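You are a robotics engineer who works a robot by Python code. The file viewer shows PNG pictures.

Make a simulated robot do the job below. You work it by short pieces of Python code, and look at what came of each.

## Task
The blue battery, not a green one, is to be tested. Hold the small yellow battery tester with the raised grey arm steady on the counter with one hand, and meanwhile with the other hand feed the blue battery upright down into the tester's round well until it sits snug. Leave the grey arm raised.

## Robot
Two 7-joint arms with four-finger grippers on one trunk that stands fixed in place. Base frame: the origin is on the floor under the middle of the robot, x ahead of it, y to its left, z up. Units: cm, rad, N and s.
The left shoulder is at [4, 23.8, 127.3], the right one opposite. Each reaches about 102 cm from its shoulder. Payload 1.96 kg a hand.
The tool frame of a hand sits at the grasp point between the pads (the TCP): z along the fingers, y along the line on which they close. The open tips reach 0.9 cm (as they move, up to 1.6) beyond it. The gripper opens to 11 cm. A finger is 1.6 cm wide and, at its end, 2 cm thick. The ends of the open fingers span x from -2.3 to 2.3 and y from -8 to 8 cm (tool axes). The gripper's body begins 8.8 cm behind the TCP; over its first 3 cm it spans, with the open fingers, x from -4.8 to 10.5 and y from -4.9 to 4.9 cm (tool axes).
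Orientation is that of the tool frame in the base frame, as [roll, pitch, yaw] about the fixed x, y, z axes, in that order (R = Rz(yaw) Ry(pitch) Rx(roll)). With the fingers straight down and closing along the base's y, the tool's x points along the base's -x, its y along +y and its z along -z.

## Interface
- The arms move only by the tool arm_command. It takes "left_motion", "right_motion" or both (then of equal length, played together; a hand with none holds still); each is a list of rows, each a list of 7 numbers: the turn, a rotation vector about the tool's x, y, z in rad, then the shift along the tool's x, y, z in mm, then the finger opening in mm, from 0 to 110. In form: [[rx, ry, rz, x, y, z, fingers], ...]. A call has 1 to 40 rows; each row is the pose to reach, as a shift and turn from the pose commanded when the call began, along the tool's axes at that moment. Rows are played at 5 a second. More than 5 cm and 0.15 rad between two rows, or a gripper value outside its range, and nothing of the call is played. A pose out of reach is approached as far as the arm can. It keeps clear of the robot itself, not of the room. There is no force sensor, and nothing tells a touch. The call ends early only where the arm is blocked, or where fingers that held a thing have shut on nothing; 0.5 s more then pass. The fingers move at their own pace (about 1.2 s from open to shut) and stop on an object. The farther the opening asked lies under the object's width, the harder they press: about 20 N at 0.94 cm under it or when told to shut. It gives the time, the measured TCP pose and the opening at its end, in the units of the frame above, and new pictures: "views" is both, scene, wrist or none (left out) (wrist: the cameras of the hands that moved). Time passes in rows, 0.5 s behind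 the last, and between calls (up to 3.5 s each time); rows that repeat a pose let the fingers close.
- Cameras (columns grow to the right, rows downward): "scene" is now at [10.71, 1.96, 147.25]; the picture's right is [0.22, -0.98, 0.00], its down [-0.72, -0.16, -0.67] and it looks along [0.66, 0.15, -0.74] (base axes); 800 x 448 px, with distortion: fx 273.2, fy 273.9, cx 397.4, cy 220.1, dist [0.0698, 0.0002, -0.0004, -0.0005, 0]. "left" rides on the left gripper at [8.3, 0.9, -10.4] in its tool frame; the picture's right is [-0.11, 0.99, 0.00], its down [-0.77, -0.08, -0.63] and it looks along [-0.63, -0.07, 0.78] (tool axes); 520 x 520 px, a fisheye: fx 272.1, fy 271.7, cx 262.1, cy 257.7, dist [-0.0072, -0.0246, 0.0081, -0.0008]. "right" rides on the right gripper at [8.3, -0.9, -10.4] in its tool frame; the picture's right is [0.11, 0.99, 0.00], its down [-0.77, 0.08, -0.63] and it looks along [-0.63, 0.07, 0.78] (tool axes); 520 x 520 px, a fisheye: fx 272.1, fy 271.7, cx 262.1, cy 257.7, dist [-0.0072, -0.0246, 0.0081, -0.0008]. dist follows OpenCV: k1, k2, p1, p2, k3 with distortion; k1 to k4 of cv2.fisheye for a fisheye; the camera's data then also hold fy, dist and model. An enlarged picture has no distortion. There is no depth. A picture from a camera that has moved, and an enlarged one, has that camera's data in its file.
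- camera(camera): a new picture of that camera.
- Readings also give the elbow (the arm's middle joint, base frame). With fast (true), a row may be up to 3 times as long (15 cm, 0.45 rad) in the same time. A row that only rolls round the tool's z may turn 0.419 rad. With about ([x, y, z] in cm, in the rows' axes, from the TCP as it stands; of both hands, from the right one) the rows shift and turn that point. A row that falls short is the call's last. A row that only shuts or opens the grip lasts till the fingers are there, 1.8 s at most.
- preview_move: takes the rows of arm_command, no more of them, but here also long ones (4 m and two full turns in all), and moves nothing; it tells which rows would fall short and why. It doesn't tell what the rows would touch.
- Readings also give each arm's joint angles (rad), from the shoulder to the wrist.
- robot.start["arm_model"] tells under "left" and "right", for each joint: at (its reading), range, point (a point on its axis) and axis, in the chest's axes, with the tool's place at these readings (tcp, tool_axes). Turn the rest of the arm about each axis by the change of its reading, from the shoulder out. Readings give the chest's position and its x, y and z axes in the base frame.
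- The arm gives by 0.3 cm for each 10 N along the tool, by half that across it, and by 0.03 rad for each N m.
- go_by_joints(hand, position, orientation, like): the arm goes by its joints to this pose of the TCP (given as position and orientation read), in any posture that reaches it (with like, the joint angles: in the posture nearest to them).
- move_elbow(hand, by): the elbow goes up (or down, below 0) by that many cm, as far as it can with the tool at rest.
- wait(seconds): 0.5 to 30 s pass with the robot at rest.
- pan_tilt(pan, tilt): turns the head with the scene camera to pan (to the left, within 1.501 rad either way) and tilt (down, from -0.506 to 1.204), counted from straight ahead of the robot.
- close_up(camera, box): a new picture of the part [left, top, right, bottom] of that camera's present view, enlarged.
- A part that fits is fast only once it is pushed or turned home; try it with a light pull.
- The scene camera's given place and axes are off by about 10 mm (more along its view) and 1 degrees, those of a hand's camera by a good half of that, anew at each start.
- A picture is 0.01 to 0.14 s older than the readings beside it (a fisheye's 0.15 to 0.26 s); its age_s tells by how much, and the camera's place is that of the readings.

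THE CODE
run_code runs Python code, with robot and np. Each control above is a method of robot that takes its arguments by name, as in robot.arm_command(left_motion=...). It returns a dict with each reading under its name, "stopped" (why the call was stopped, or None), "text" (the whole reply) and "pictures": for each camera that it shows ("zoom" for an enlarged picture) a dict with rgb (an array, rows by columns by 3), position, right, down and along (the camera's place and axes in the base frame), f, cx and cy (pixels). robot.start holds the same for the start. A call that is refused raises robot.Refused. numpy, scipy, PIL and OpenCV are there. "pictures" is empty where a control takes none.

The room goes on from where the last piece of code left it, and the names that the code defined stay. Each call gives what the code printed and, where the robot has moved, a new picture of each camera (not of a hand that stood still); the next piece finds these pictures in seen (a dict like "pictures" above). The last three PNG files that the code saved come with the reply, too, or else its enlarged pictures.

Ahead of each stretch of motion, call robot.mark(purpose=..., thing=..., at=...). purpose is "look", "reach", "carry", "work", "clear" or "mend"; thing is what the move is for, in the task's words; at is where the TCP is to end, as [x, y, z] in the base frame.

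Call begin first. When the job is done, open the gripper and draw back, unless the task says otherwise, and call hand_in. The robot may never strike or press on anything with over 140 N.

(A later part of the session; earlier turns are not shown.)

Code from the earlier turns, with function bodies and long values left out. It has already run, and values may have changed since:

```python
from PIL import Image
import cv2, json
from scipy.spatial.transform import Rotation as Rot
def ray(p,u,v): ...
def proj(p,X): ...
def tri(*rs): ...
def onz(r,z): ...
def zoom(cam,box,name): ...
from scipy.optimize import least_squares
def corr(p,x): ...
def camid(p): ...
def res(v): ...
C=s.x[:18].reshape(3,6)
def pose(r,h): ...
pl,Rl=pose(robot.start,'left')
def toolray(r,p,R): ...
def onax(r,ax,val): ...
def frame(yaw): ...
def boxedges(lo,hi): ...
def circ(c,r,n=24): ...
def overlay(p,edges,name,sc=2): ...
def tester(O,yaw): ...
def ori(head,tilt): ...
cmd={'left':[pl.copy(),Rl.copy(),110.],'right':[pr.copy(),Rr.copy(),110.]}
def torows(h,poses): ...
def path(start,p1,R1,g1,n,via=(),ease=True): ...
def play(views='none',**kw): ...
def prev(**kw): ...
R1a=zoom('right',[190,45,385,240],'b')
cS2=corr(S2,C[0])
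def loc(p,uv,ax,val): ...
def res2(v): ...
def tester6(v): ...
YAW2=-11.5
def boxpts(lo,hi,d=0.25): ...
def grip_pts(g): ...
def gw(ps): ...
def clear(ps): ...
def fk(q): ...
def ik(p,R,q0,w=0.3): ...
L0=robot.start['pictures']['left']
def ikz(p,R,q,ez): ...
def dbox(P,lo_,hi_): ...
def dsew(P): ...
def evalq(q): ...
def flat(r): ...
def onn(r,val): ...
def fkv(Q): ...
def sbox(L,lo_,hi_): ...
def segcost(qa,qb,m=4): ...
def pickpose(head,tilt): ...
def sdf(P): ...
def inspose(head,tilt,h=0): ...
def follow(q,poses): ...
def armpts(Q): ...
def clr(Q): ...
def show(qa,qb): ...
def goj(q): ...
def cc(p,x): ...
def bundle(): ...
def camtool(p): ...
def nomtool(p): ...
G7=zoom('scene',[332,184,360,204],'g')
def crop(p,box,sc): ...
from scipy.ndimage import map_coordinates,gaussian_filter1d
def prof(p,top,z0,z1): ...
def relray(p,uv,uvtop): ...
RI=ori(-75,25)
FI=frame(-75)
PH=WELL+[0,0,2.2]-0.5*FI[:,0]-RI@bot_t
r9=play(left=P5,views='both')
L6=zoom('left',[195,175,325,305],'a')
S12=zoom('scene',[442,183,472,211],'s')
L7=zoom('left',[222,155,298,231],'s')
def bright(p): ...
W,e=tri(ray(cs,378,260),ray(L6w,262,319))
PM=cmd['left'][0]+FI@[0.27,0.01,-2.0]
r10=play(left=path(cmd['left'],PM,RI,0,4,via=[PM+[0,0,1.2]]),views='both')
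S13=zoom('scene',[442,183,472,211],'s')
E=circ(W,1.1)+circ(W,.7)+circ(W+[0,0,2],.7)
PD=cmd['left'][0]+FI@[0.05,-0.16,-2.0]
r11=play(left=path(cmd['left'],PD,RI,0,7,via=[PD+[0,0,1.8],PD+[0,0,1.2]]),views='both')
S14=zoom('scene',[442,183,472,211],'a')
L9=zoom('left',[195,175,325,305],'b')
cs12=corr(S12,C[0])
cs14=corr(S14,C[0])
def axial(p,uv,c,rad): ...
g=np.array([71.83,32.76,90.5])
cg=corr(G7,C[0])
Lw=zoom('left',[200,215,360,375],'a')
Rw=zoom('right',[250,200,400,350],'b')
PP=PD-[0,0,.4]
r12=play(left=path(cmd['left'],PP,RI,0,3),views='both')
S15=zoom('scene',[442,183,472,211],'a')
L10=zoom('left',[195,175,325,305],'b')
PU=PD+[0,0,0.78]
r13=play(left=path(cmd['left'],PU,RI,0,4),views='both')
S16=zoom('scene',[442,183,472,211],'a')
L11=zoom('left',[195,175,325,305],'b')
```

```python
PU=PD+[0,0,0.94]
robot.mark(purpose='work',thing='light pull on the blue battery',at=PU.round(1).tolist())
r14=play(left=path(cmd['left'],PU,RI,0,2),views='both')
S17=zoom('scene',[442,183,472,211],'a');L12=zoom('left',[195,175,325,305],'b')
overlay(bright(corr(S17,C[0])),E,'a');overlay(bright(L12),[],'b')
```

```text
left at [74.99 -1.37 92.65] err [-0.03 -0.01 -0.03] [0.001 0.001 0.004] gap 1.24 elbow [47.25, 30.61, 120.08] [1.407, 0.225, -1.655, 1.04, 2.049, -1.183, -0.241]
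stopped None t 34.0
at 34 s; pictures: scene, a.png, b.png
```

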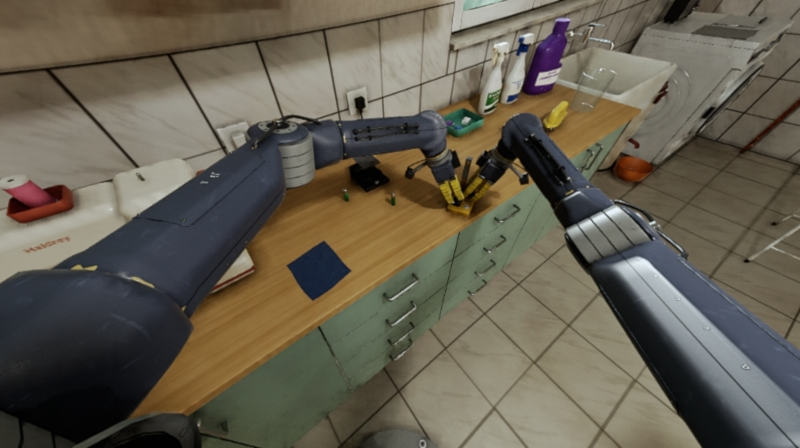

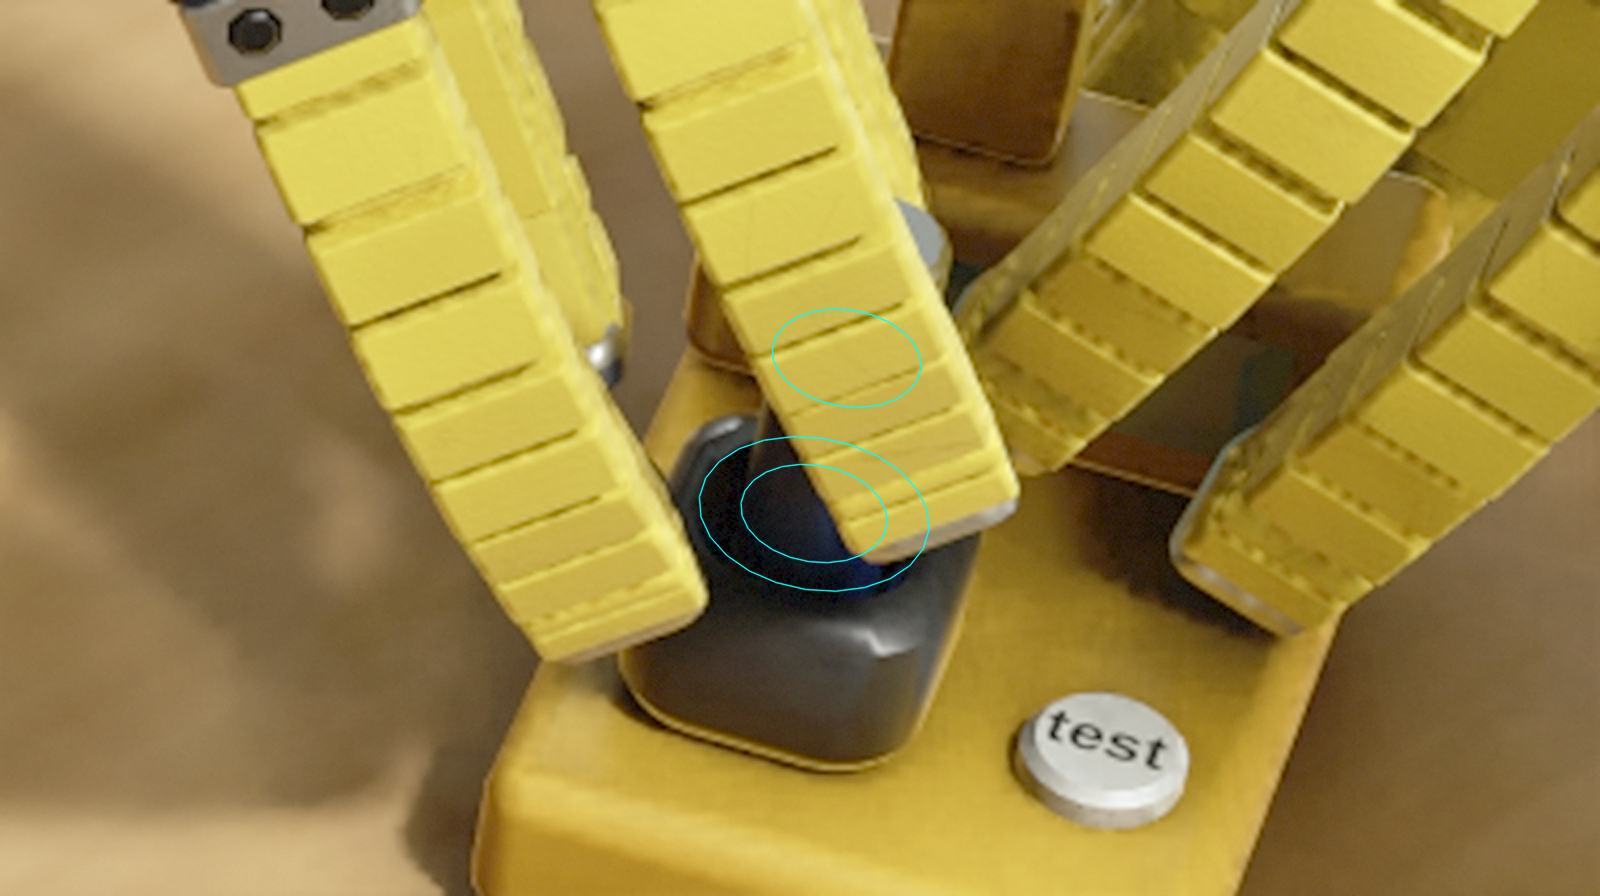

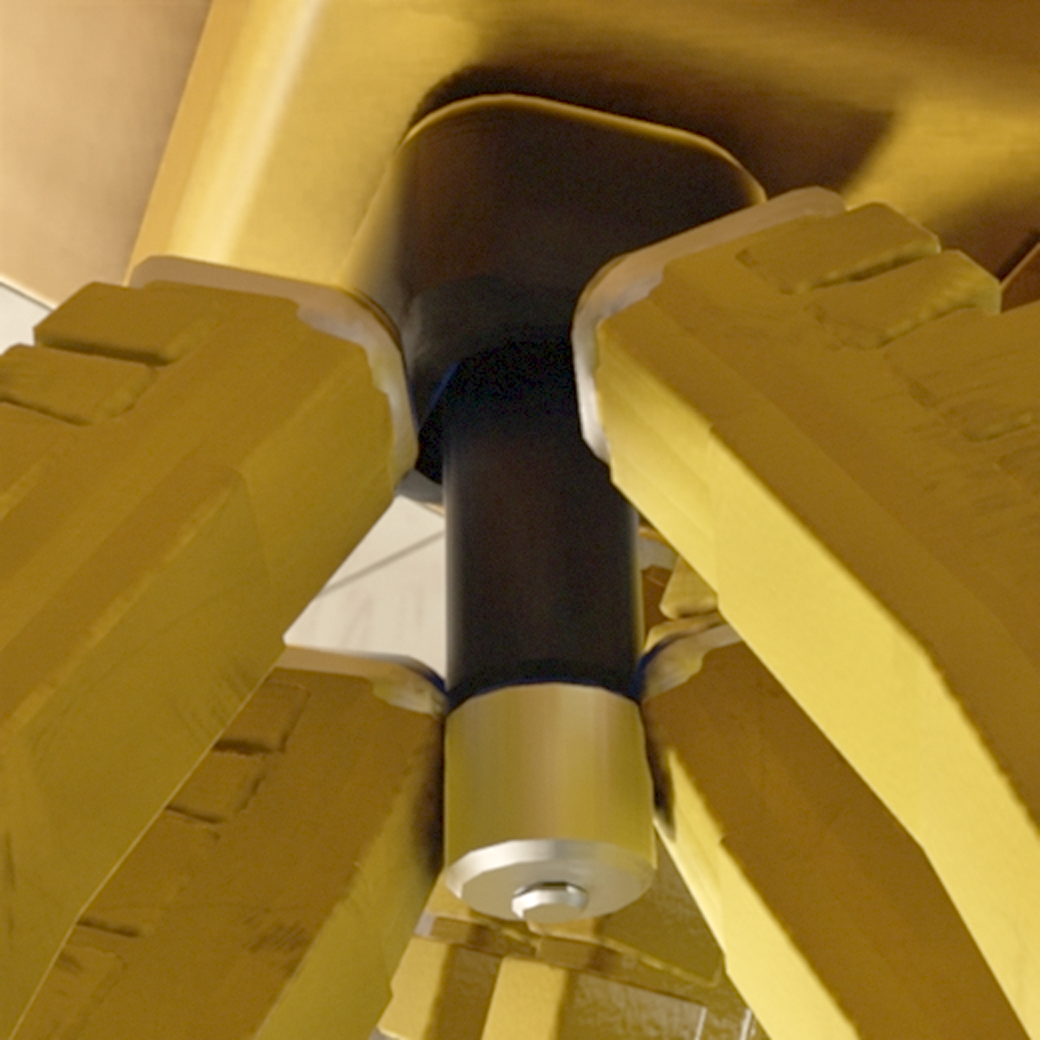

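```python
PC=PD+[0,0,2.7]
robot.mark(purpose='work',thing='lift the blue battery clear to press it home again',at=PC.round(1).tolist())
r15=play(left=path(cmd['left'],PC,RI,0,4),views='both')
S18=zoom('scene',[442,183,472,211],'a');L13=zoom('left',[195,175,325,305],'b')
overlay(bright(corr(S18,C[0])),E+circ(W+[0,0,5.5],.7),'a');overlay(bright(L13),[],'b')
def track(ref,box,ims):
    g=lambda p:cv2.resize(cv2.cvtColor(p['rgb'],cv2.COLOR_RGB2GRAY),None,fx=4,fy=4,interpolation=cv2.INTER_CUBIC)
    T=g(ref)[box[1]*4:box[3]*4,box[0]*4:box[2]*4];o=[]
    for p in ims:
        _,m,_,l=cv2.minMaxLoc(cv2.matchTemplate(g(p),T,cv2.TM_CCOEFF_NORMED));o.append([l[0]/4-p['cx']+ref['cx'],l[1]/4-p['cy']+ref['cy'],m])
    return np.array(o)
tr=track(S16,[205,220,325,322],[S12,S13,S14,S15,S16,S17,S18])
cm=[PH,PM,PD,PP,PD+[0,0,.78],PU,PC];c16=corr(S16,C[0])
off=RI@[1.5,-3.2,0]
for t,c_,nme in zip(tr,cm,'hover mouth press1 press2 pull1 pull2 clear'.split()):
    print(nme,c_.round(2),(t[:2]-proj(c16,c_+off)[0]).round(1),t[2].round(2))
```

```text
left at [74.96 -1.31 94.37] err [-0.06  0.05 -0.07] [0.001 0.001 0.002] gap 1.24 elbow [47.23, 30.88, 121.34] [1.44, 0.23, -1.672, 1.056, 2.079, -1.192, -0.229]
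stopped None t 35.2
hover [75.08 -1.01 95.74] [  71.7 -143.9] 0.83
mouth [75.16 -1.27 93.74] [-104.7  -97.4] 0.95
press1 [75.02 -1.36 91.74] [-102.3 -106.3] 0.98
press2 [75.02 -1.36 91.34] [-100.1 -113.8] 0.96
pull1 [75.02 -1.36 92.52] [-107.7  -89.8] 1.0
pull2 [75.02 -1.36 92.68] [-107.9  -87.3] 0.99
clear [75.02 -1.36 94.44] [  52.1 -159.9] 0.91
at 35 s; pictures: scene, left, a.png, b.png
```

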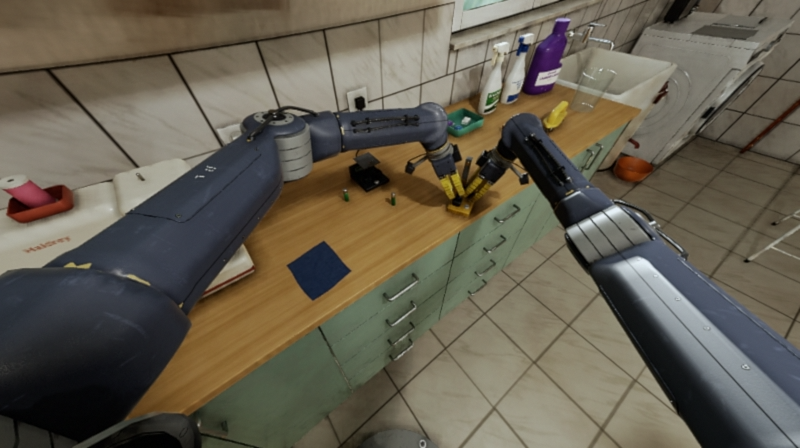

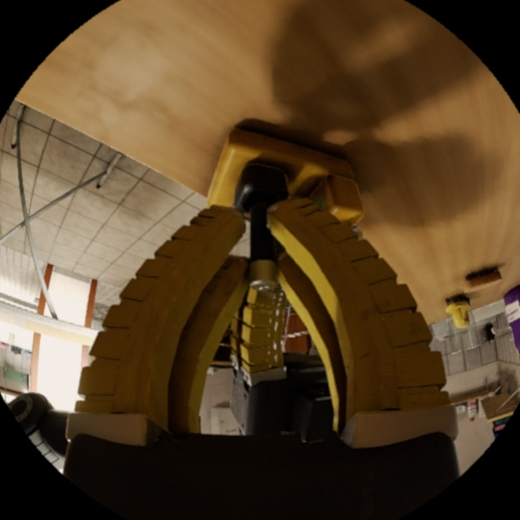

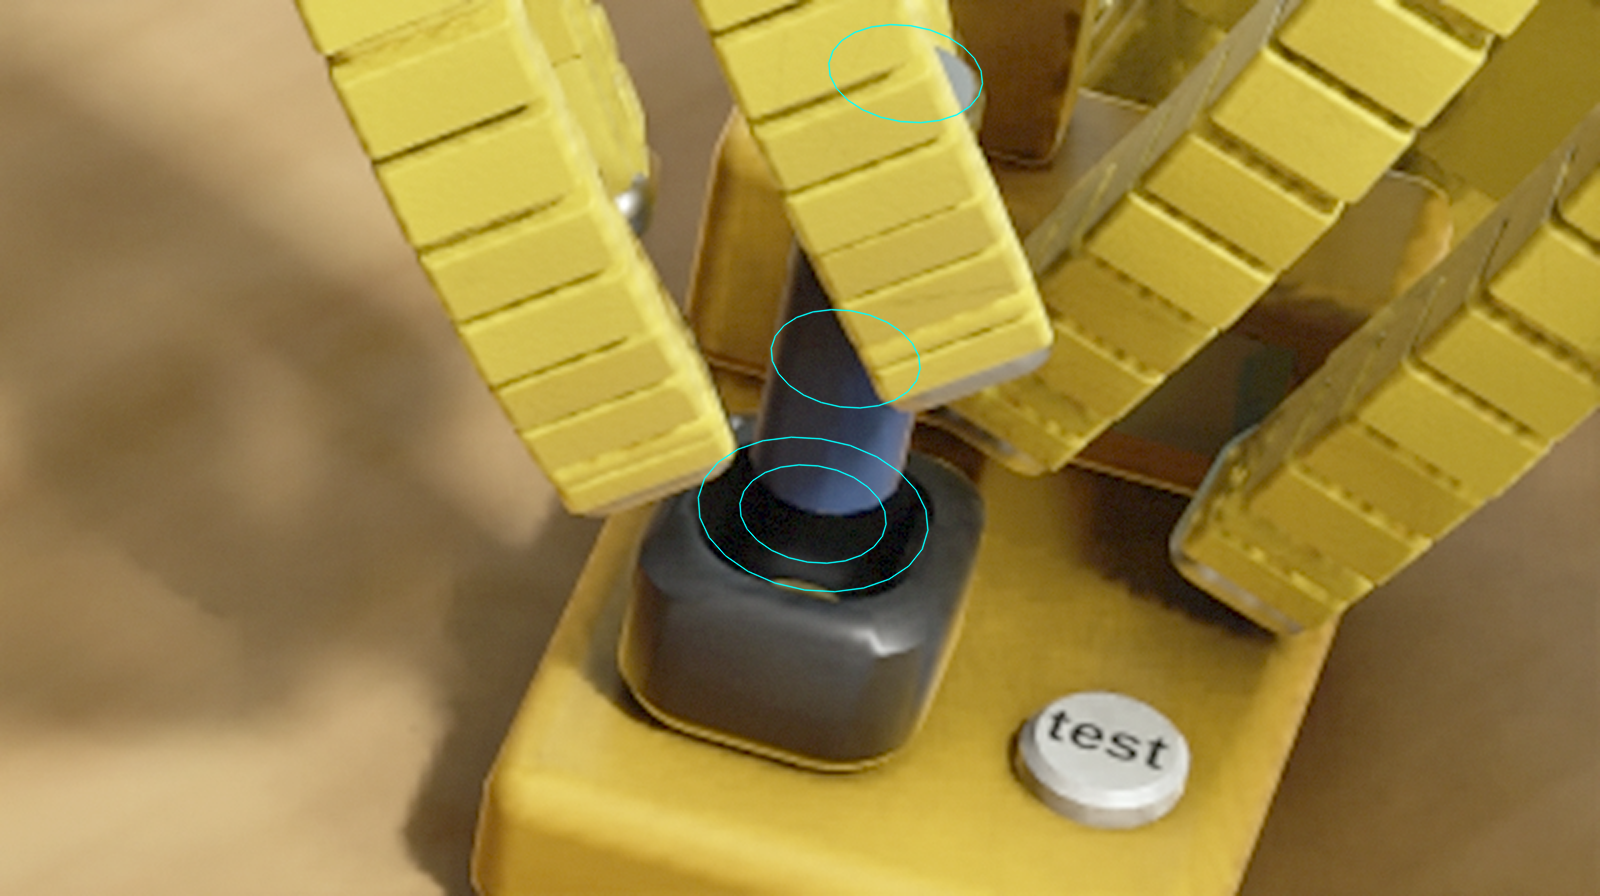

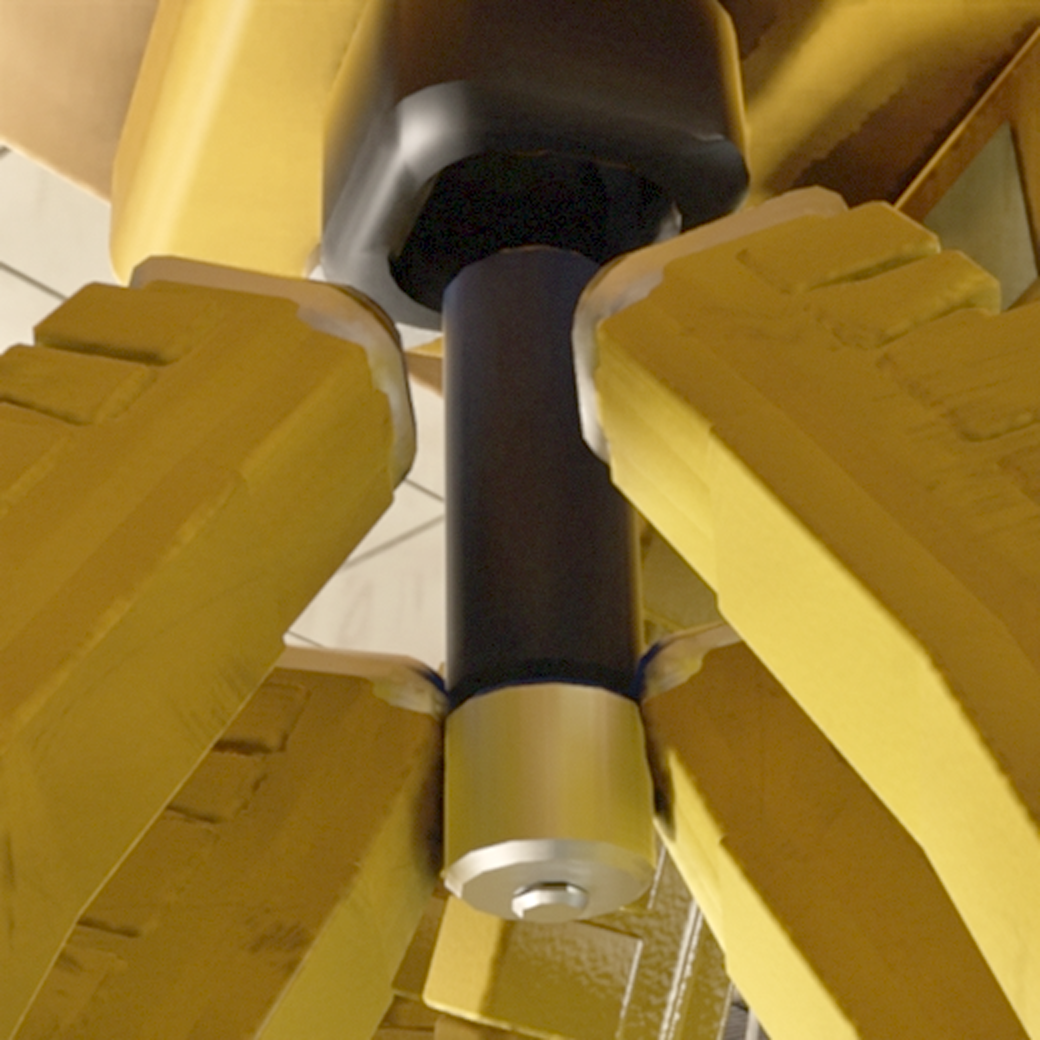

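```python
def enh(p,box,sc,g=.45):
    im=cv2.GaussianBlur(p['rgb'].astype(np.float32),(0,0),.8)[box[1]:box[3],box[0]:box[2]]
    return np.clip((np.clip(cv2.resize(im,None,fx=sc,fy=sc,interpolation=cv2.INTER_CUBIC),0,255)/255)**g*380,0,255).astype(np.uint8)
Image.fromarray(enh(L7,[90,0,440,350],3)).save('a.png')
Image.fromarray(enh(R1a,[250,280,375,405],8)).save('b.png')
def rsq(c,a,r,yaw=YAW2):
    P=[]
    for k in range(4):
        cx=(a-r)*np.array([np.sign(np.cos(k*np.pi/2+.7)),np.sign(np.sin(k*np.pi/2+.7)),0])
        P+=[cx+r*np.array([np.cos(t),np.sin(t),0]) for t in np.linspace(k*np.pi/2,(k+1)*np.pi/2,6)]
    P=[c+frame(yaw)@x for x in P];return list(zip(P,P[1:]+P[:1]))
EW=rsq(W,1.47,.75)+rsq(W-[0,0,1.7],1.47,.75)+circ(W-[0,0,1.4],.55)
overlay(bright(L7),EW,'t1',1);overlay(bright(cs12),EW,'t2',1)
Wr,_=tri(ray(cS2,344,209),ray(R1a,311,365));overlay(bright(R1a),[(a+Wr-W,b+Wr-W) for a,b in EW],'t3',4)
im=Image.new('RGB',(1500,520));im.paste(Image.open('t1.png'),(0,0));im.paste(Image.open('t2.png').crop((285,170,525,430)).resize((480,520),Image.BICUBIC),(520,0));im.paste(Image.open('t3.png').crop((1000,1100,1500,1620)),(1000,0));im.save('c.png')
for f_ in 'ab': Image.open(f_+'.png').copy().save(f_+'.png')
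print(W,Wr)
```

```text
[75.43 -2.59 90.1 ] [75.47 -2.71 90.04]
at 35 s; pictures: c.png, a.png, b.png
```

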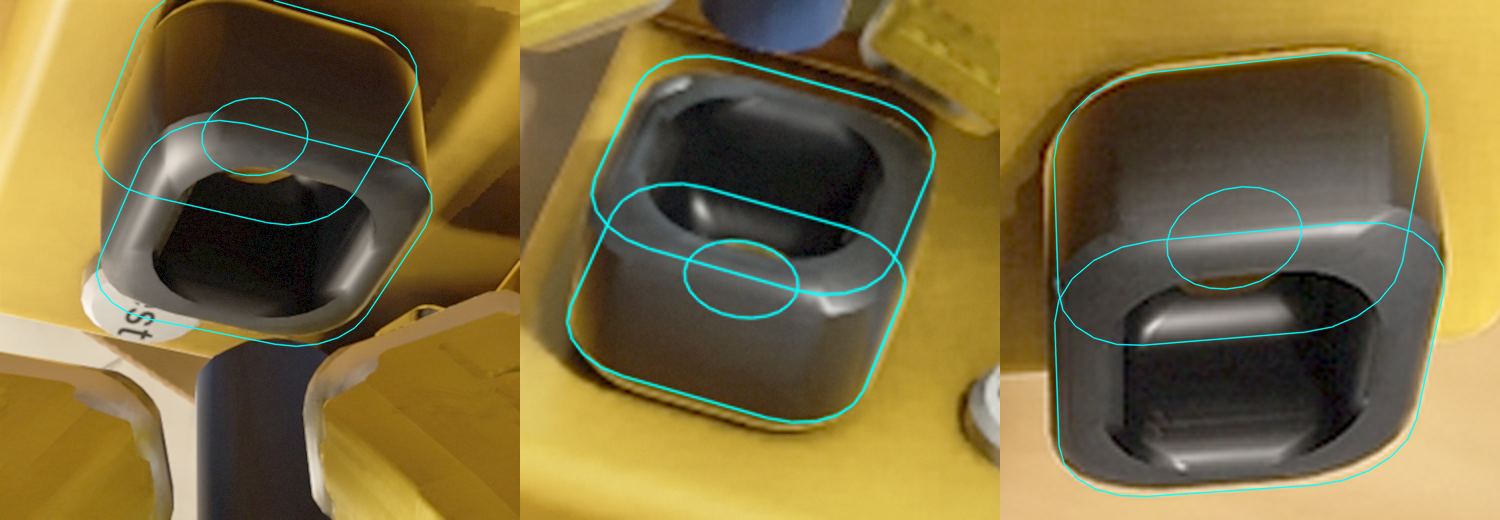

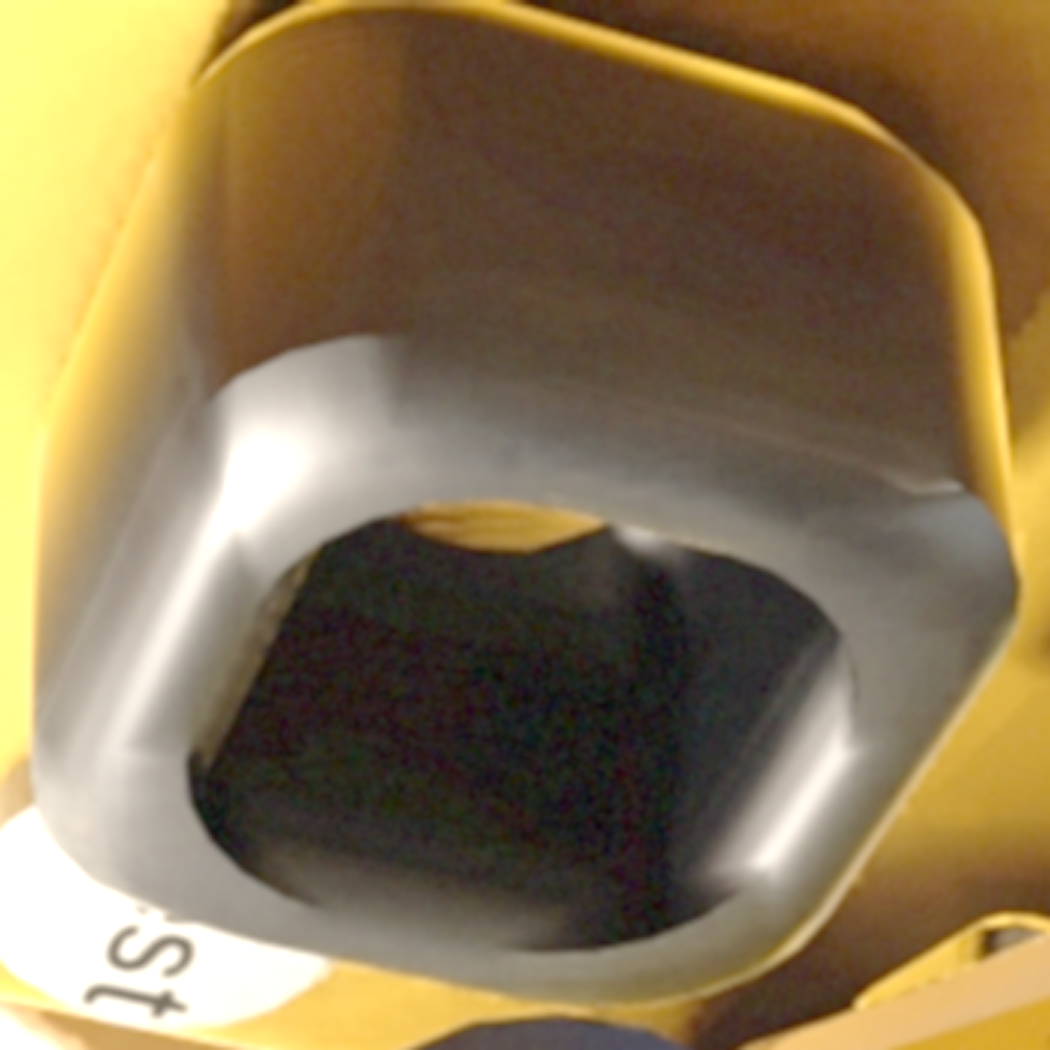

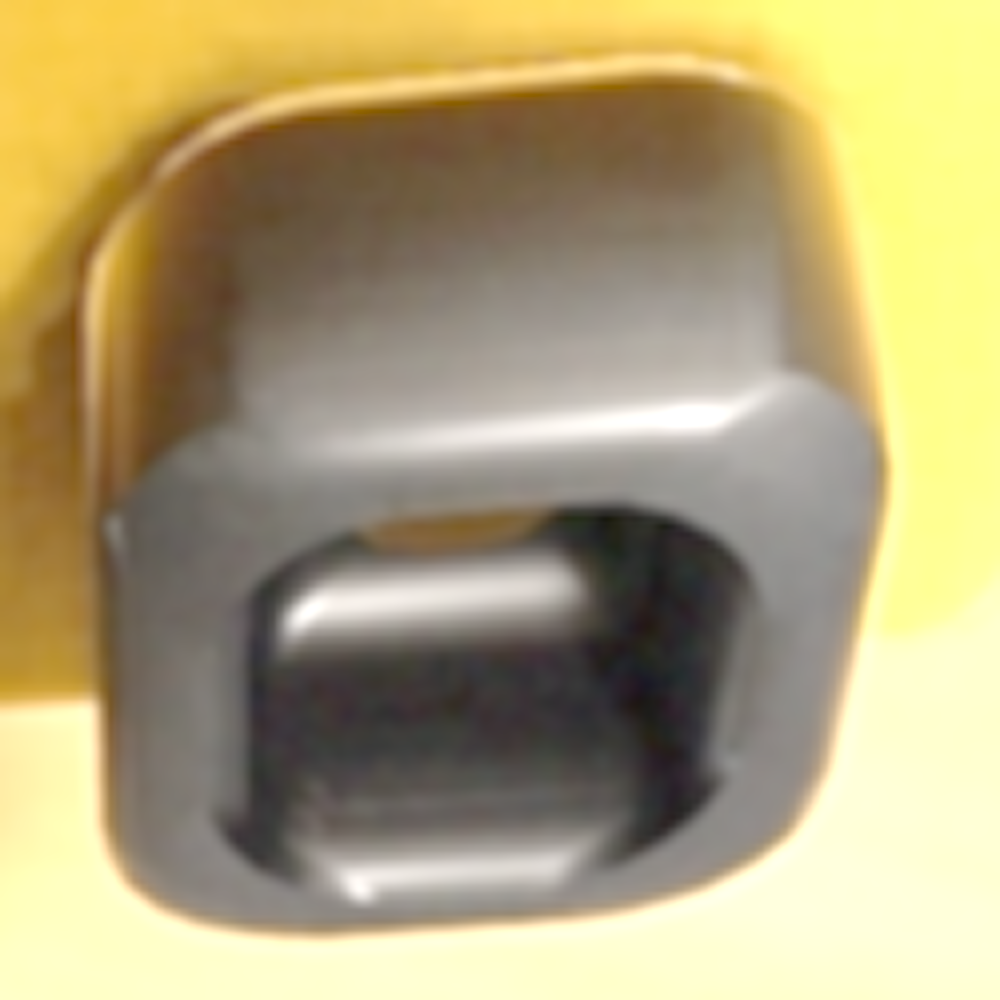

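```python
def give(p,c_,ref=S16,cref=PD+[0,0,.78]):
    out=[]
    for box,off in (([235,265,345,325],RI@[1.5,-3.0,0.5]),([395,215,495,262],RI@[-1.5,-3.0,0.5]),([135,70,235,160],RI@[1.5,-5.5,-5.5])):
        g=lambda p:cv2.resize(cv2.cvtColor(p['rgb'],cv2.COLOR_RGB2GRAY),None,fx=4,fy=4,interpolation=cv2.INTER_CUBIC)
        e=proj(c16,c_+off)[0]-proj(c16,cref+off)[0]+box[:2]
        Mx=cv2.matchTemplate(g(p),g(ref)[box[1]*4:box[3]*4,box[0]*4:box[2]*4],cv2.TM_CCOEFF_NORMED)
        yy,xx=np.mgrid[:Mx.shape[0],:Mx.shape[1]];Mx[(abs(xx/4-e[0])>15)|(abs(yy/4-e[1]+10)>30)]=-1
        _,m,_,l=cv2.minMaxLoc(Mx);out.append(((np.array(l)/4-e).round(1).tolist(),round(m,2)))
    return out
for p,c_,nme in zip([S12,S13,S14,S15,S16,S17,S18],cm,'hover mouth press1 press2 pull1 pull2 clear'.split()): print(nme,give(p,c_))
print(track(S16,[500,335,605,420],[S12,S13,S14,S15,S16,S17,S18]))
for r_,c_ in zip([r9,r10,r11,r12,r13,r14,r15],cm): print((fk(np.array(r_['left_joint angles']))[0]-c_).round(2),(np.array(r_['left_position'])-c_).round(2),(camtool(r_['pictures']['left'])[0]-c_).round(2))
```

```text
hover [([6.3, -6.9], 0.89), ([5.0, -7.3], 0.95), ([-139.1, 78.6], -1.0)]
mouth [([2.9, -7.0], 0.94), ([3.1, -6.7], 0.98), ([4.6, -5.6], 0.85)]
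press1 [([5.6, -17.2], 0.98), ([-2.7, -28.7], 0.91), ([4.0, -17.2], 0.98)]
press2 [([8.3, -24.1], 0.96), ([2.3, -27.9], 0.86), ([5.1, -26.1], 0.98)]
pull1 [([0.0, 0.0], 1.0), ([0.0, 0.0], 1.0), ([0.0, 0.0], 1.0)]
pull2 [([-0.5, 2.5], 0.98), ([-0.2, 2.6], 0.99), ([-0.2, 2.9], 0.99)]
clear [([-0.0, -3.5], 0.79), ([-0.7, -3.0], 0.97), ([9.8, 14.5], 0.37)]
[[500.         334.75         0.99634773]
 [500.25       334.75         0.9962793 ]
 [500.         335.           0.99625856]
 [499.25       335.           0.99339306]
 [500.         335.           1.        ]
 [500.         335.           0.99801207]
 [500.25       334.75         0.99567652]]
[-0.06 -0.27  0.11] [ 0.08 -0.07  0.07] [-0.23 -0.    0.11]
[ 0.03 -0.12  0.11] [-0.06  0.01  0.01] [-0.11  0.13  0.21]
[ 0.02 -0.1   0.46] [ 0.01 -0.09  0.41] [-0.16  0.11  0.5 ]
[ 0.01 -0.18  0.63] [ 0.08 -0.13  0.67] [-0.33  0.17  0.69]
[-0.12 -0.08  0.03] [-0.   -0.01  0.08] [-0.27  0.15  0.17]
[-0.12 -0.15  0.05] [-0.03 -0.01 -0.03] [-0.34  0.14  0.11]
[-0.09 -0.15  0.03] [-0.06  0.05 -0.07] [-0.2   0.11  0.06]
at 35 s; pictures: none, as the robot has not moved
```

```python
def atpose(p,pos,R):
    q=dict(p);q['position']=pos+R@[8.3,.9,-10.4]
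    for k in('right','down','along'): q[k]=R@Rl.T@L0[k]
    return q
WP=[atpose(r_['pictures']['left'],c_,RI) for r_,c_ in zip([r9,r10,r11,r12,r13,r14,r15],cm)]
gr=lambda p:cv2.GaussianBlur(cv2.cvtColor(p['rgb'],cv2.COLOR_RGB2GRAY).astype(np.float32),(0,0),.8)
def hp(p): g=np.log(gr(p)+8);return g-cv2.GaussianBlur(g,(0,0),5)
ref=WP[5];Hs=[hp(p) for p in WP]
def rays(p,U):
    K=np.array([[p['f'],0,p['cx']],[0,p['fy'],p['cy']],[0,0,1.]]);x=cv2.fisheye.undistortPoints(U[None].astype(float),K,p['dist'])[0]
    return x[:,:1]*p['right']+x[:,1:]*p['down']+p['along']
def region(poly):
    m=np.zeros((520,520),np.uint8);cv2.fillPoly(m,[np.array(poly)],1);return np.argwhere(m)[:,::-1]
for zc in (86.0,86.3):
  regs=[(region([(40,115),(130,35),(230,15),(230,130),(195,185)]),zc),(region([(390,200),(400,60),(480,130),(500,250),(420,260)]),zc),(region([(15,150),(185,215),(125,270),(20,245)]),0.)]
  X=[];V=[]
  for U,z in regs:
    d=rays(ref,U);X.append(ref['position']+d*((z-ref['position'][2])/d[:,2])[:,None]);V.append(Hs[5][U[:,1],U[:,0]])
  X=np.vstack(X);V=np.concatenate(V)
  for i,nme in enumerate('hover mouth press1 press2 pull1 pull2 clear'.split()):
    def f(v):
        u=proj(atpose(WP[i],cm[i]+v[:3],Rot.from_rotvec(v[3:]/20).as_matrix()@RI),X);return map_coordinates(Hs[i].astype(float),[u[:,1],u[:,0]],order=1)-V
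    s=least_squares(f,np.array([0,0,.5*(i in(2,3)),0,0,0])+1e-3,loss='soft_l1',f_scale=.02,max_nfev=40);print(zc,nme,s.x[:3].round(3),(s.x[3:]/20).round(4),round(s.fun.std()/V.std(),2))
```

```text
86.0 hover [0.036 0.361 0.485] [0.0008 0.0084 0.0202] 0.46
86.0 mouth [0.147 0.002 0.18 ] [ 0.0021 -0.003   0.0031] 0.31
86.0 press1 [ 0.069 -0.021  0.636] [-0.0016 -0.0081  0.0013] 0.2
86.0 press2 [ 0.109 -0.075  0.712] [-0.0071 -0.0118 -0.    ] 0.27
86.0 pull1 [0.02  0.015 0.007] [-0.0003 -0.0002 -0.0002] 0.19
86.0 pull2 [0.001 0.001 0.   ] [-0.      0.0001  0.    ] 0.0
86.0 clear [ 0.136  0.    -0.063] [0.0003 0.0031 0.0007] 0.3
86.3 hover [0.042 0.349 0.403] [0.0005 0.0087 0.0201] 0.46
86.3 mouth [0.142 0.002 0.151] [ 0.002  -0.0029  0.0031] 0.31
86.3 press1 [ 0.068 -0.021  0.644] [-0.0016 -0.0082  0.0013] 0.2
86.3 press2 [ 0.108 -0.075  0.729] [-0.007  -0.0118  0.    ] 0.27
86.3 pull1 [0.019 0.015 0.01 ] [-0.0003 -0.0003 -0.0002] 0.19
86.3 pull2 [0.001 0.001 0.   ] [-0.      0.0001  0.    ] 0.0
86.3 clear [ 0.134  0.002 -0.102] [0.0001 0.0032 0.0007] 0.3
at 35 s; pictures: none, as the robot has not moved
```

```python
PP2=PD+FI@[-0.03,-0.04,-0.8]
robot.mark(purpose='work',thing='press the blue battery home in the well',at=PP2.round(1).tolist())
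r16=play(left=path(cmd['left'],PP2,RI,0,9),views='both')
S19=zoom('scene',[442,183,472,211],'a');L14=zoom('left',[195,175,325,305],'b')
overlay(bright(corr(S19,C[0])),E+circ(W+[0,0,3.25],.7),'a');overlay(bright(L14),[],'b')
print(r16['right_position'],r16['right_finger_gap'])
```

```text
left at [75.1  -1.47 91.67] err [ 0.13 -0.13  0.73] [-0.008 -0.003  0.001] gap 1.85 elbow [47.18, 30.33, 119.16] [1.393, 0.22, -1.66, 1.021, 2.047, -1.159, -0.267]
stopped None t 37.3
[79.82, -6.68, 90.32] 2.34
at 37 s; pictures: scene, left, a.png, b.png
```

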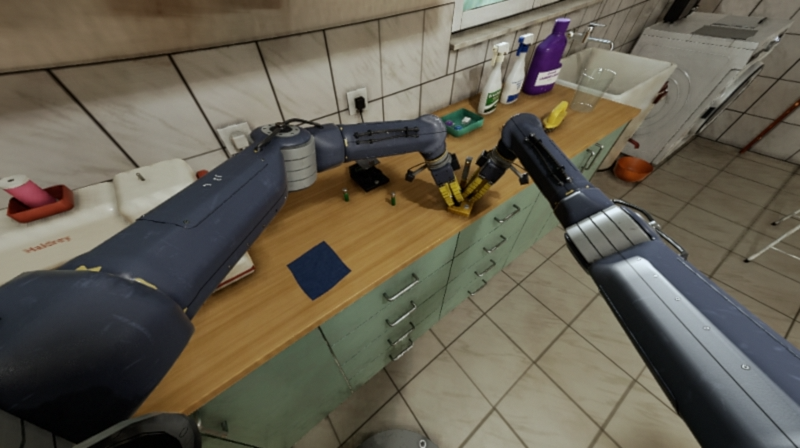

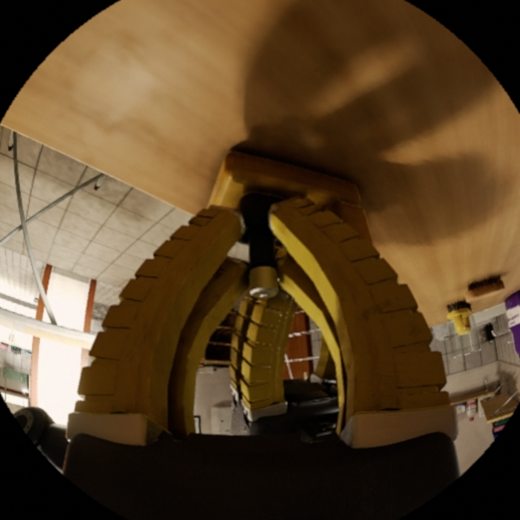

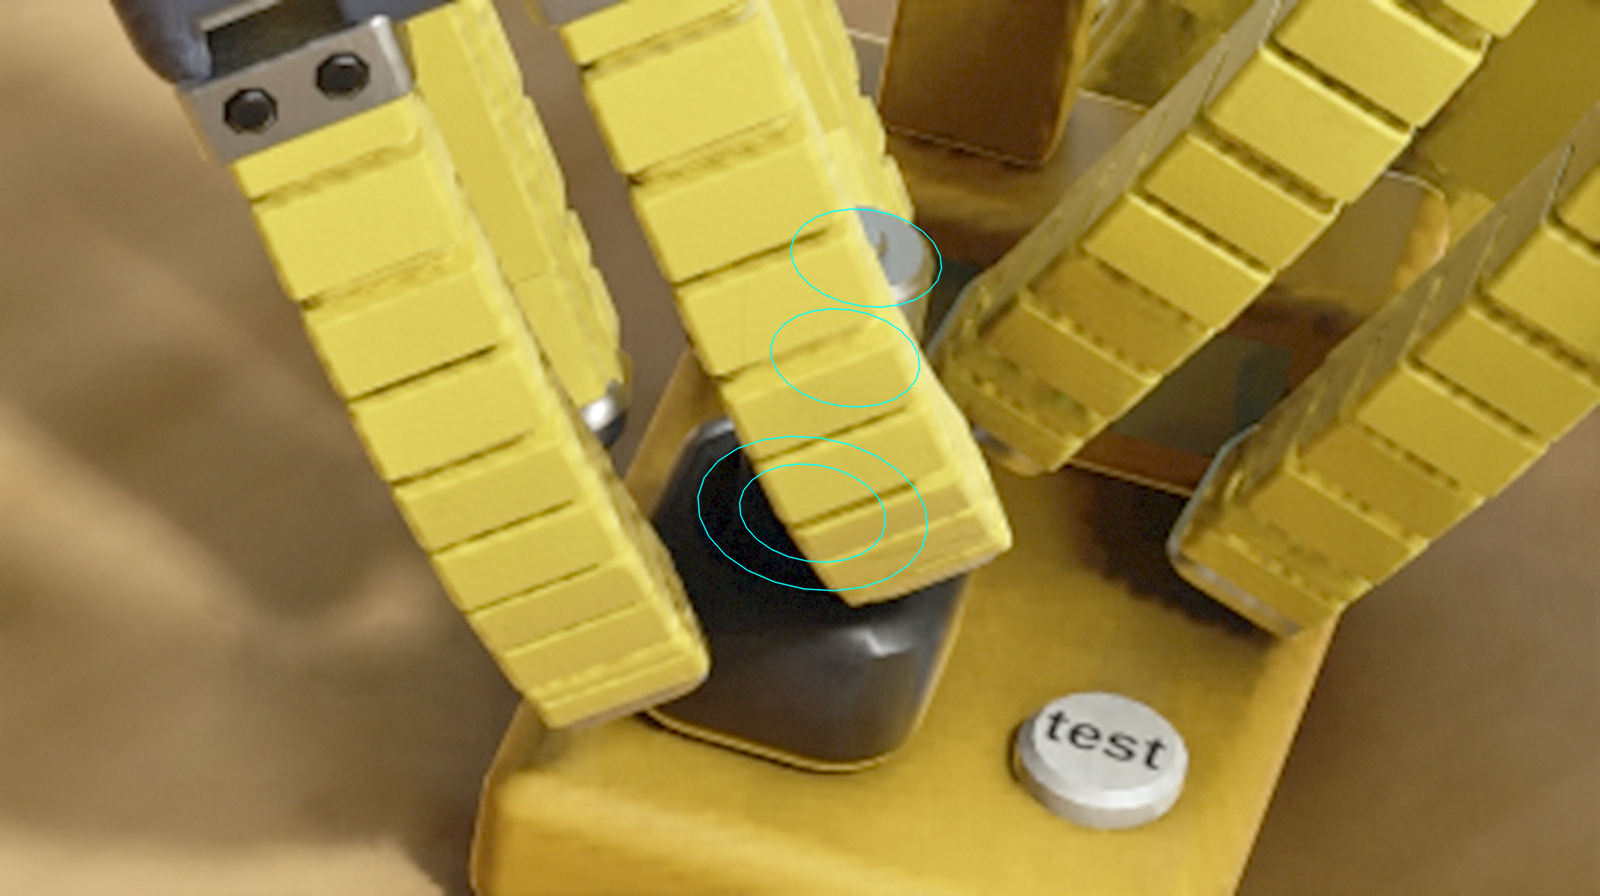

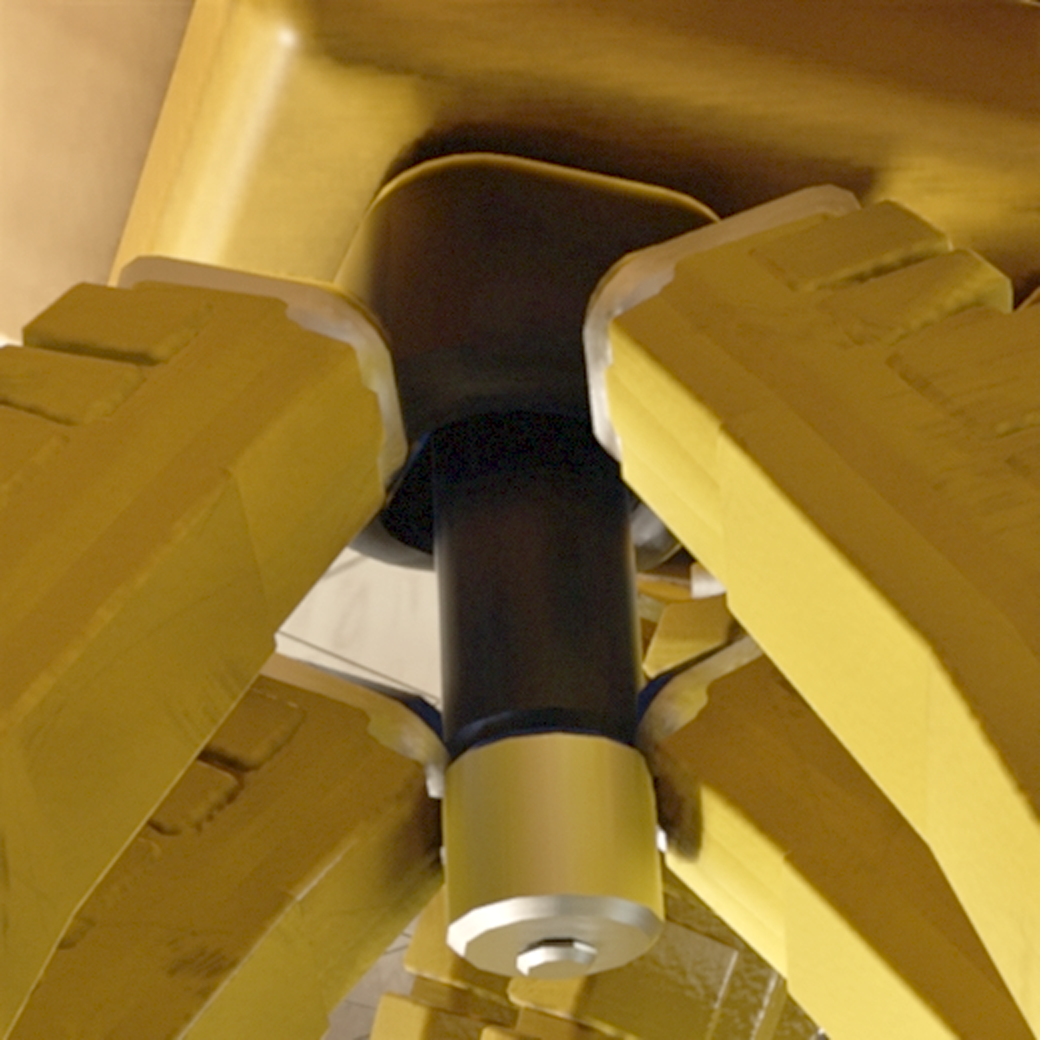

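```python
def measure(nme):
    p=robot.camera(camera='left')['pictures']['left'];c_=cmd['left'][0];H=hp(p).astype(float)
    def f(v):
        u=proj(atpose(p,c_+v[:3],Rot.from_rotvec(v[3:]/20).as_matrix()@RI),X);return map_coordinates(H,[u[:,1],u[:,0]],order=1)-V
    s=min([least_squares(f,np.array([0,0,z0,0,0,0])+1e-3,loss='soft_l1',f_scale=.02,max_nfev=40) for z0 in (0,.4,.8)],key=lambda s:s.cost)
    Sx=zoom('scene',[442,183,472,211],'a');Lx=zoom('left',[195,175,325,305],'b')
    cap=track(L11,[225,410,325,465],[Lx])[0]-[225,410,0];wl=track(L11,[200,35,340,80],[Lx])[0]-[200,35,0]
    print(nme,'cmd z',c_[2].round(2),'hand err',s.x[:3].round(3),(s.x[3:]/20).round(4),'cap',cap.round(2),'well',wl.round(2),'rise cm',round((cap[1]-wl[1])/62,3),'button',(track(S16,[500,335,605,420],[Sx])[0]-[500,335,0]).round(2))
    overlay(bright(corr(Sx,C[0])),E+circ(W+[0,0,3.25],.7),'a',1);return Sx,Lx
measure('pressed')
PN=np.array([PP2[0],PP2[1],92.25])
robot.mark(purpose='work',thing='light pull on the blue battery',at=PN.round(1).tolist())
r17=play(left=path(cmd['left'],PN,RI,0,4))
m17=measure('eased')
```

```text
pressed cmd z 90.94 hand err [ 0.184 -0.115  1.022] [-0.0091 -0.0059 -0.0001] cap [ 2.25 28.25  0.92] well [-11.75  19.5    0.97] rise cm 0.141 button [-0.75  0.    0.99]
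left at [75.11 -1.27 92.27] err [0.14 0.07 0.02] [0.001 0.003 0.002] gap 1.25 elbow [47.11, 30.58, 119.79] [1.405, 0.223, -1.66, 1.031, 2.053, -1.176, -0.25]
stopped None t 38.5
eased cmd z 92.25 hand err [0.111 0.048 0.098] [-0.0014 -0.0012 -0.0003] cap [ 0.   12.    0.97] well [-3.5  11.75  0.99] rise cm 0.004 button [0.25 0.   1.  ]
at 39 s; pictures: scene, left, b.png, a.png
```

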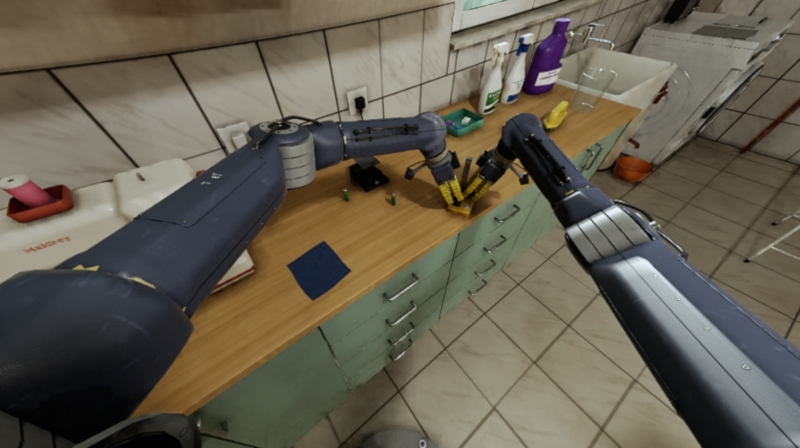

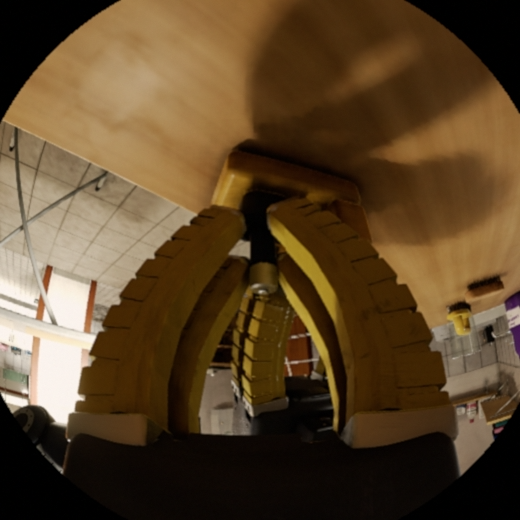

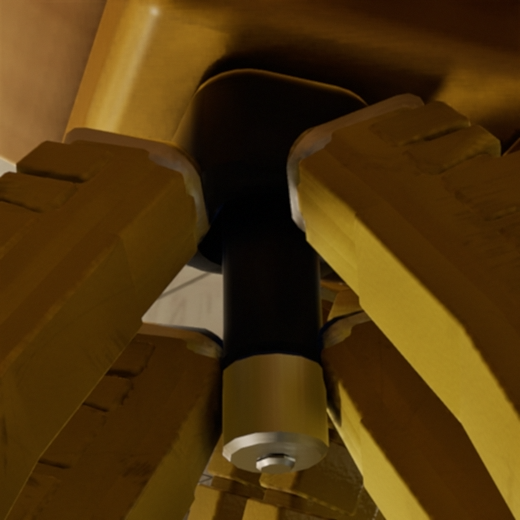

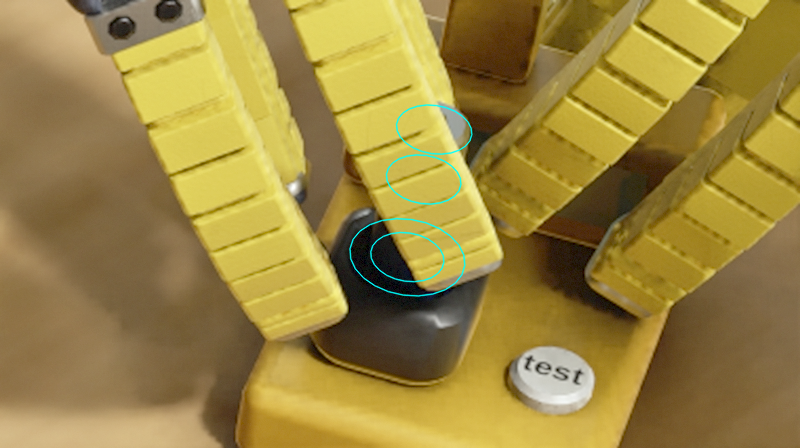

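```python
PN=np.array([PP2[0],PP2[1],92.43])
robot.mark(purpose='work',thing='light pull on the blue battery',at=PN.round(1).tolist())
r18=play(left=path(cmd['left'],PN,RI,0,2))
m18=measure('pull')
```

```text
left at [74.98 -1.26 92.42] err [ 0.01  0.08 -0.01] [0.001 0.003 0.002] gap 1.25 elbow [47.44, 30.07, 119.68] [1.407, 0.223, -1.66, 1.035, 2.053, -1.178, -0.248]
stopped None t 39.1
pull cmd z 92.43 hand err [0.097 0.025 0.036] [-0.0005 -0.0005 -0.0004] cap [-0.25 11.5   0.97] well [-3.    4.25  1.  ] rise cm 0.117 button [ 0.   -0.25  1.  ]
at 39 s; pictures: scene, b.png, a.png
```

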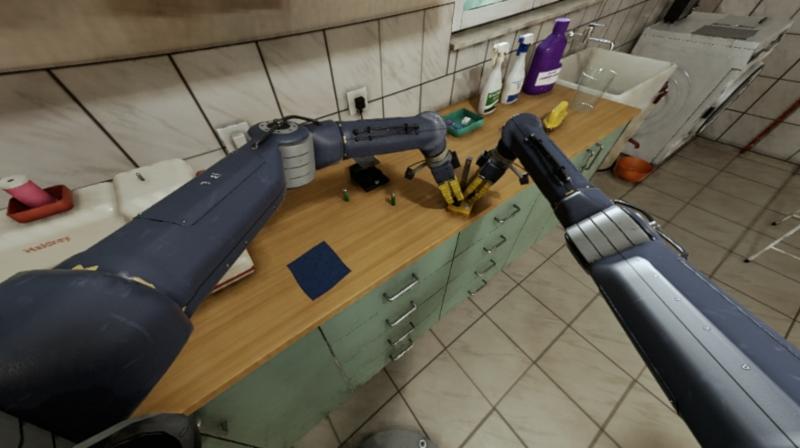

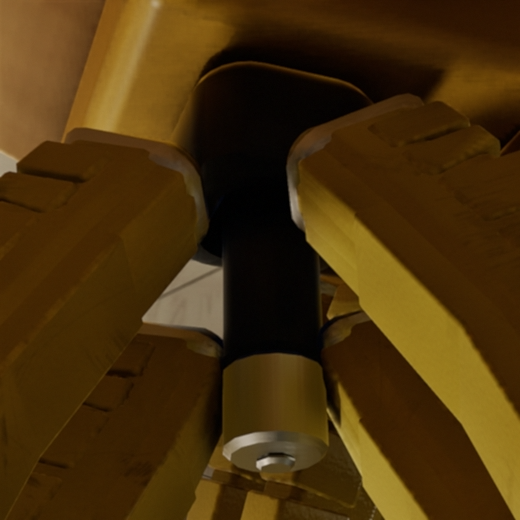

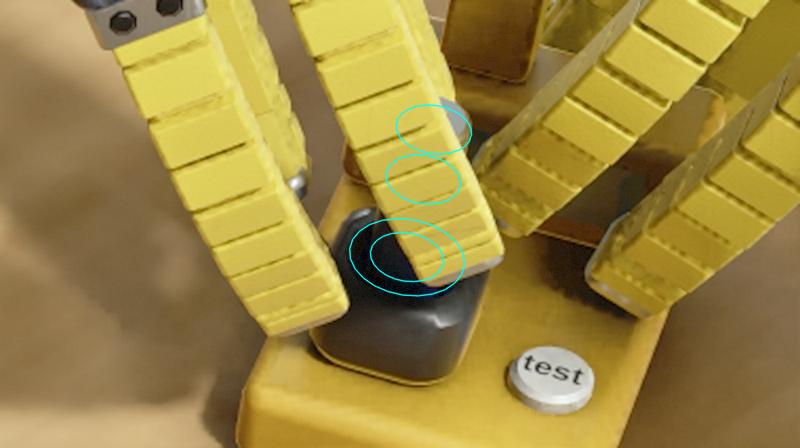

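```python
def edge(p,xs,y0,y1,ch):
    im=p['rgb'].astype(float)[y0:y1,xs[0]:xs[1]];pr=(im[...,ch]).mean(1)
    g=gaussian_filter1d(pr,1.2,order=1);i=g.argmax();return round(y0+i+.5*(g[i-1]-g[i+1])/(g[i-1]-2*g[i]+g[i+1])-p['cy']+L11['cy'],2)
for nme,p in [('hover',L6),('press1',L9),('pull1',L11),('pull2',L12),('clear',L13),('eased',m17[1]),('pull',m18[1])]:
    print(nme,edge(p,(262,282),330,365,0),edge(p,(262,282),412,438,2),edge(p,(240,252),335,370,0),edge(p,(295,305),335,370,0))
def sub(p,box):
    g=lambda q:cv2.cvtColor(q['rgb'],cv2.COLOR_RGB2GRAY).astype(np.float32)[box[1]:box[3],box[0]:box[2]]
    w=cv2.findTransformECC(g(S18),g(p),np.eye(2,3,dtype=np.float32),cv2.MOTION_TRANSLATION)[1];return (w[:,2]-[p['cx']-S18['cx'],p['cy']-S18['cy']]).round(2)
for nme,p in zip('hover mouth press1 press2 pull1 pull2 clear pressed eased pull'.split(),[S12,S13,S14,S15,S16,S17,S18,S19,m17[0],m18[0]]): print(nme,sub(p,[495,335,610,425]))
```

```text
hover 341.25 419.05 345.15 343.37
press1 347.01 425.72 351.15 348.83
pull1 342.07 419.94 345.88 344.22
pull2 341.79 419.58 345.58 343.92
clear 341.79 419.55 345.57 343.92
eased 353.46 431.77 357.41 355.62
pull 352.87 430.99 356.78 355.02
hover [-0.29 -0.04]
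mouth [0.09 0.04]
press1 [-0.25  0.26]
press2 [-0.94  0.35]
pull1 [-0.24  0.34]
pull2 [-0.21  0.23]
clear [-0.  0.]
pressed [-1.11  0.23]
eased [-0.06  0.25]
pull [-0.32  0.13]
at 39 s; pictures: none, as the robot has not moved
```

```python
xy=PP2*[1,1,0]+FI@[-0.01,0.01,0]
def Z(z): return xy+[0,0,z]
robot.mark(purpose='work',thing='lift the blue battery clear and press it home again',at=Z(91.7).round(1).tolist())
a=path(cmd['left'],Z(96.0),RI,0,5);b=path(a[-1],Z(91.7),RI,0,10,via=[Z(92.6)])
r19=play(left=a+b)
def meas2(nme):
    m=measure(nme);print('   cap edges',edge(m[1],(262,282),335,385,0),edge(m[1],(295,305),335,385,0),'tester',sub(m[0],[495,335,610,425]));return m
m19=meas2('press3')
```

```text
left at [75.07 -1.36 92.09] err [ 0.09 -0.04  0.39] [-0.002  0.001 -0.   ] gap 1.32 elbow [47.22, 30.52, 119.57] [1.4, 0.223, -1.66, 1.03, 2.051, -1.168, -0.258]
stopped None t 42.3
press3 cmd z 91.7 hand err [ 0.097 -0.021  0.546] [-0.0029 -0.0029 -0.001 ] cap [ 1.25 16.25  0.95] well [-3.75 14.    0.99] rise cm 0.036 button [-0.25  0.    1.  ]
   cap edges 357.09 358.89 tester [-0.57  0.24]
at 42 s; pictures: scene, left, b.png, a.png
```

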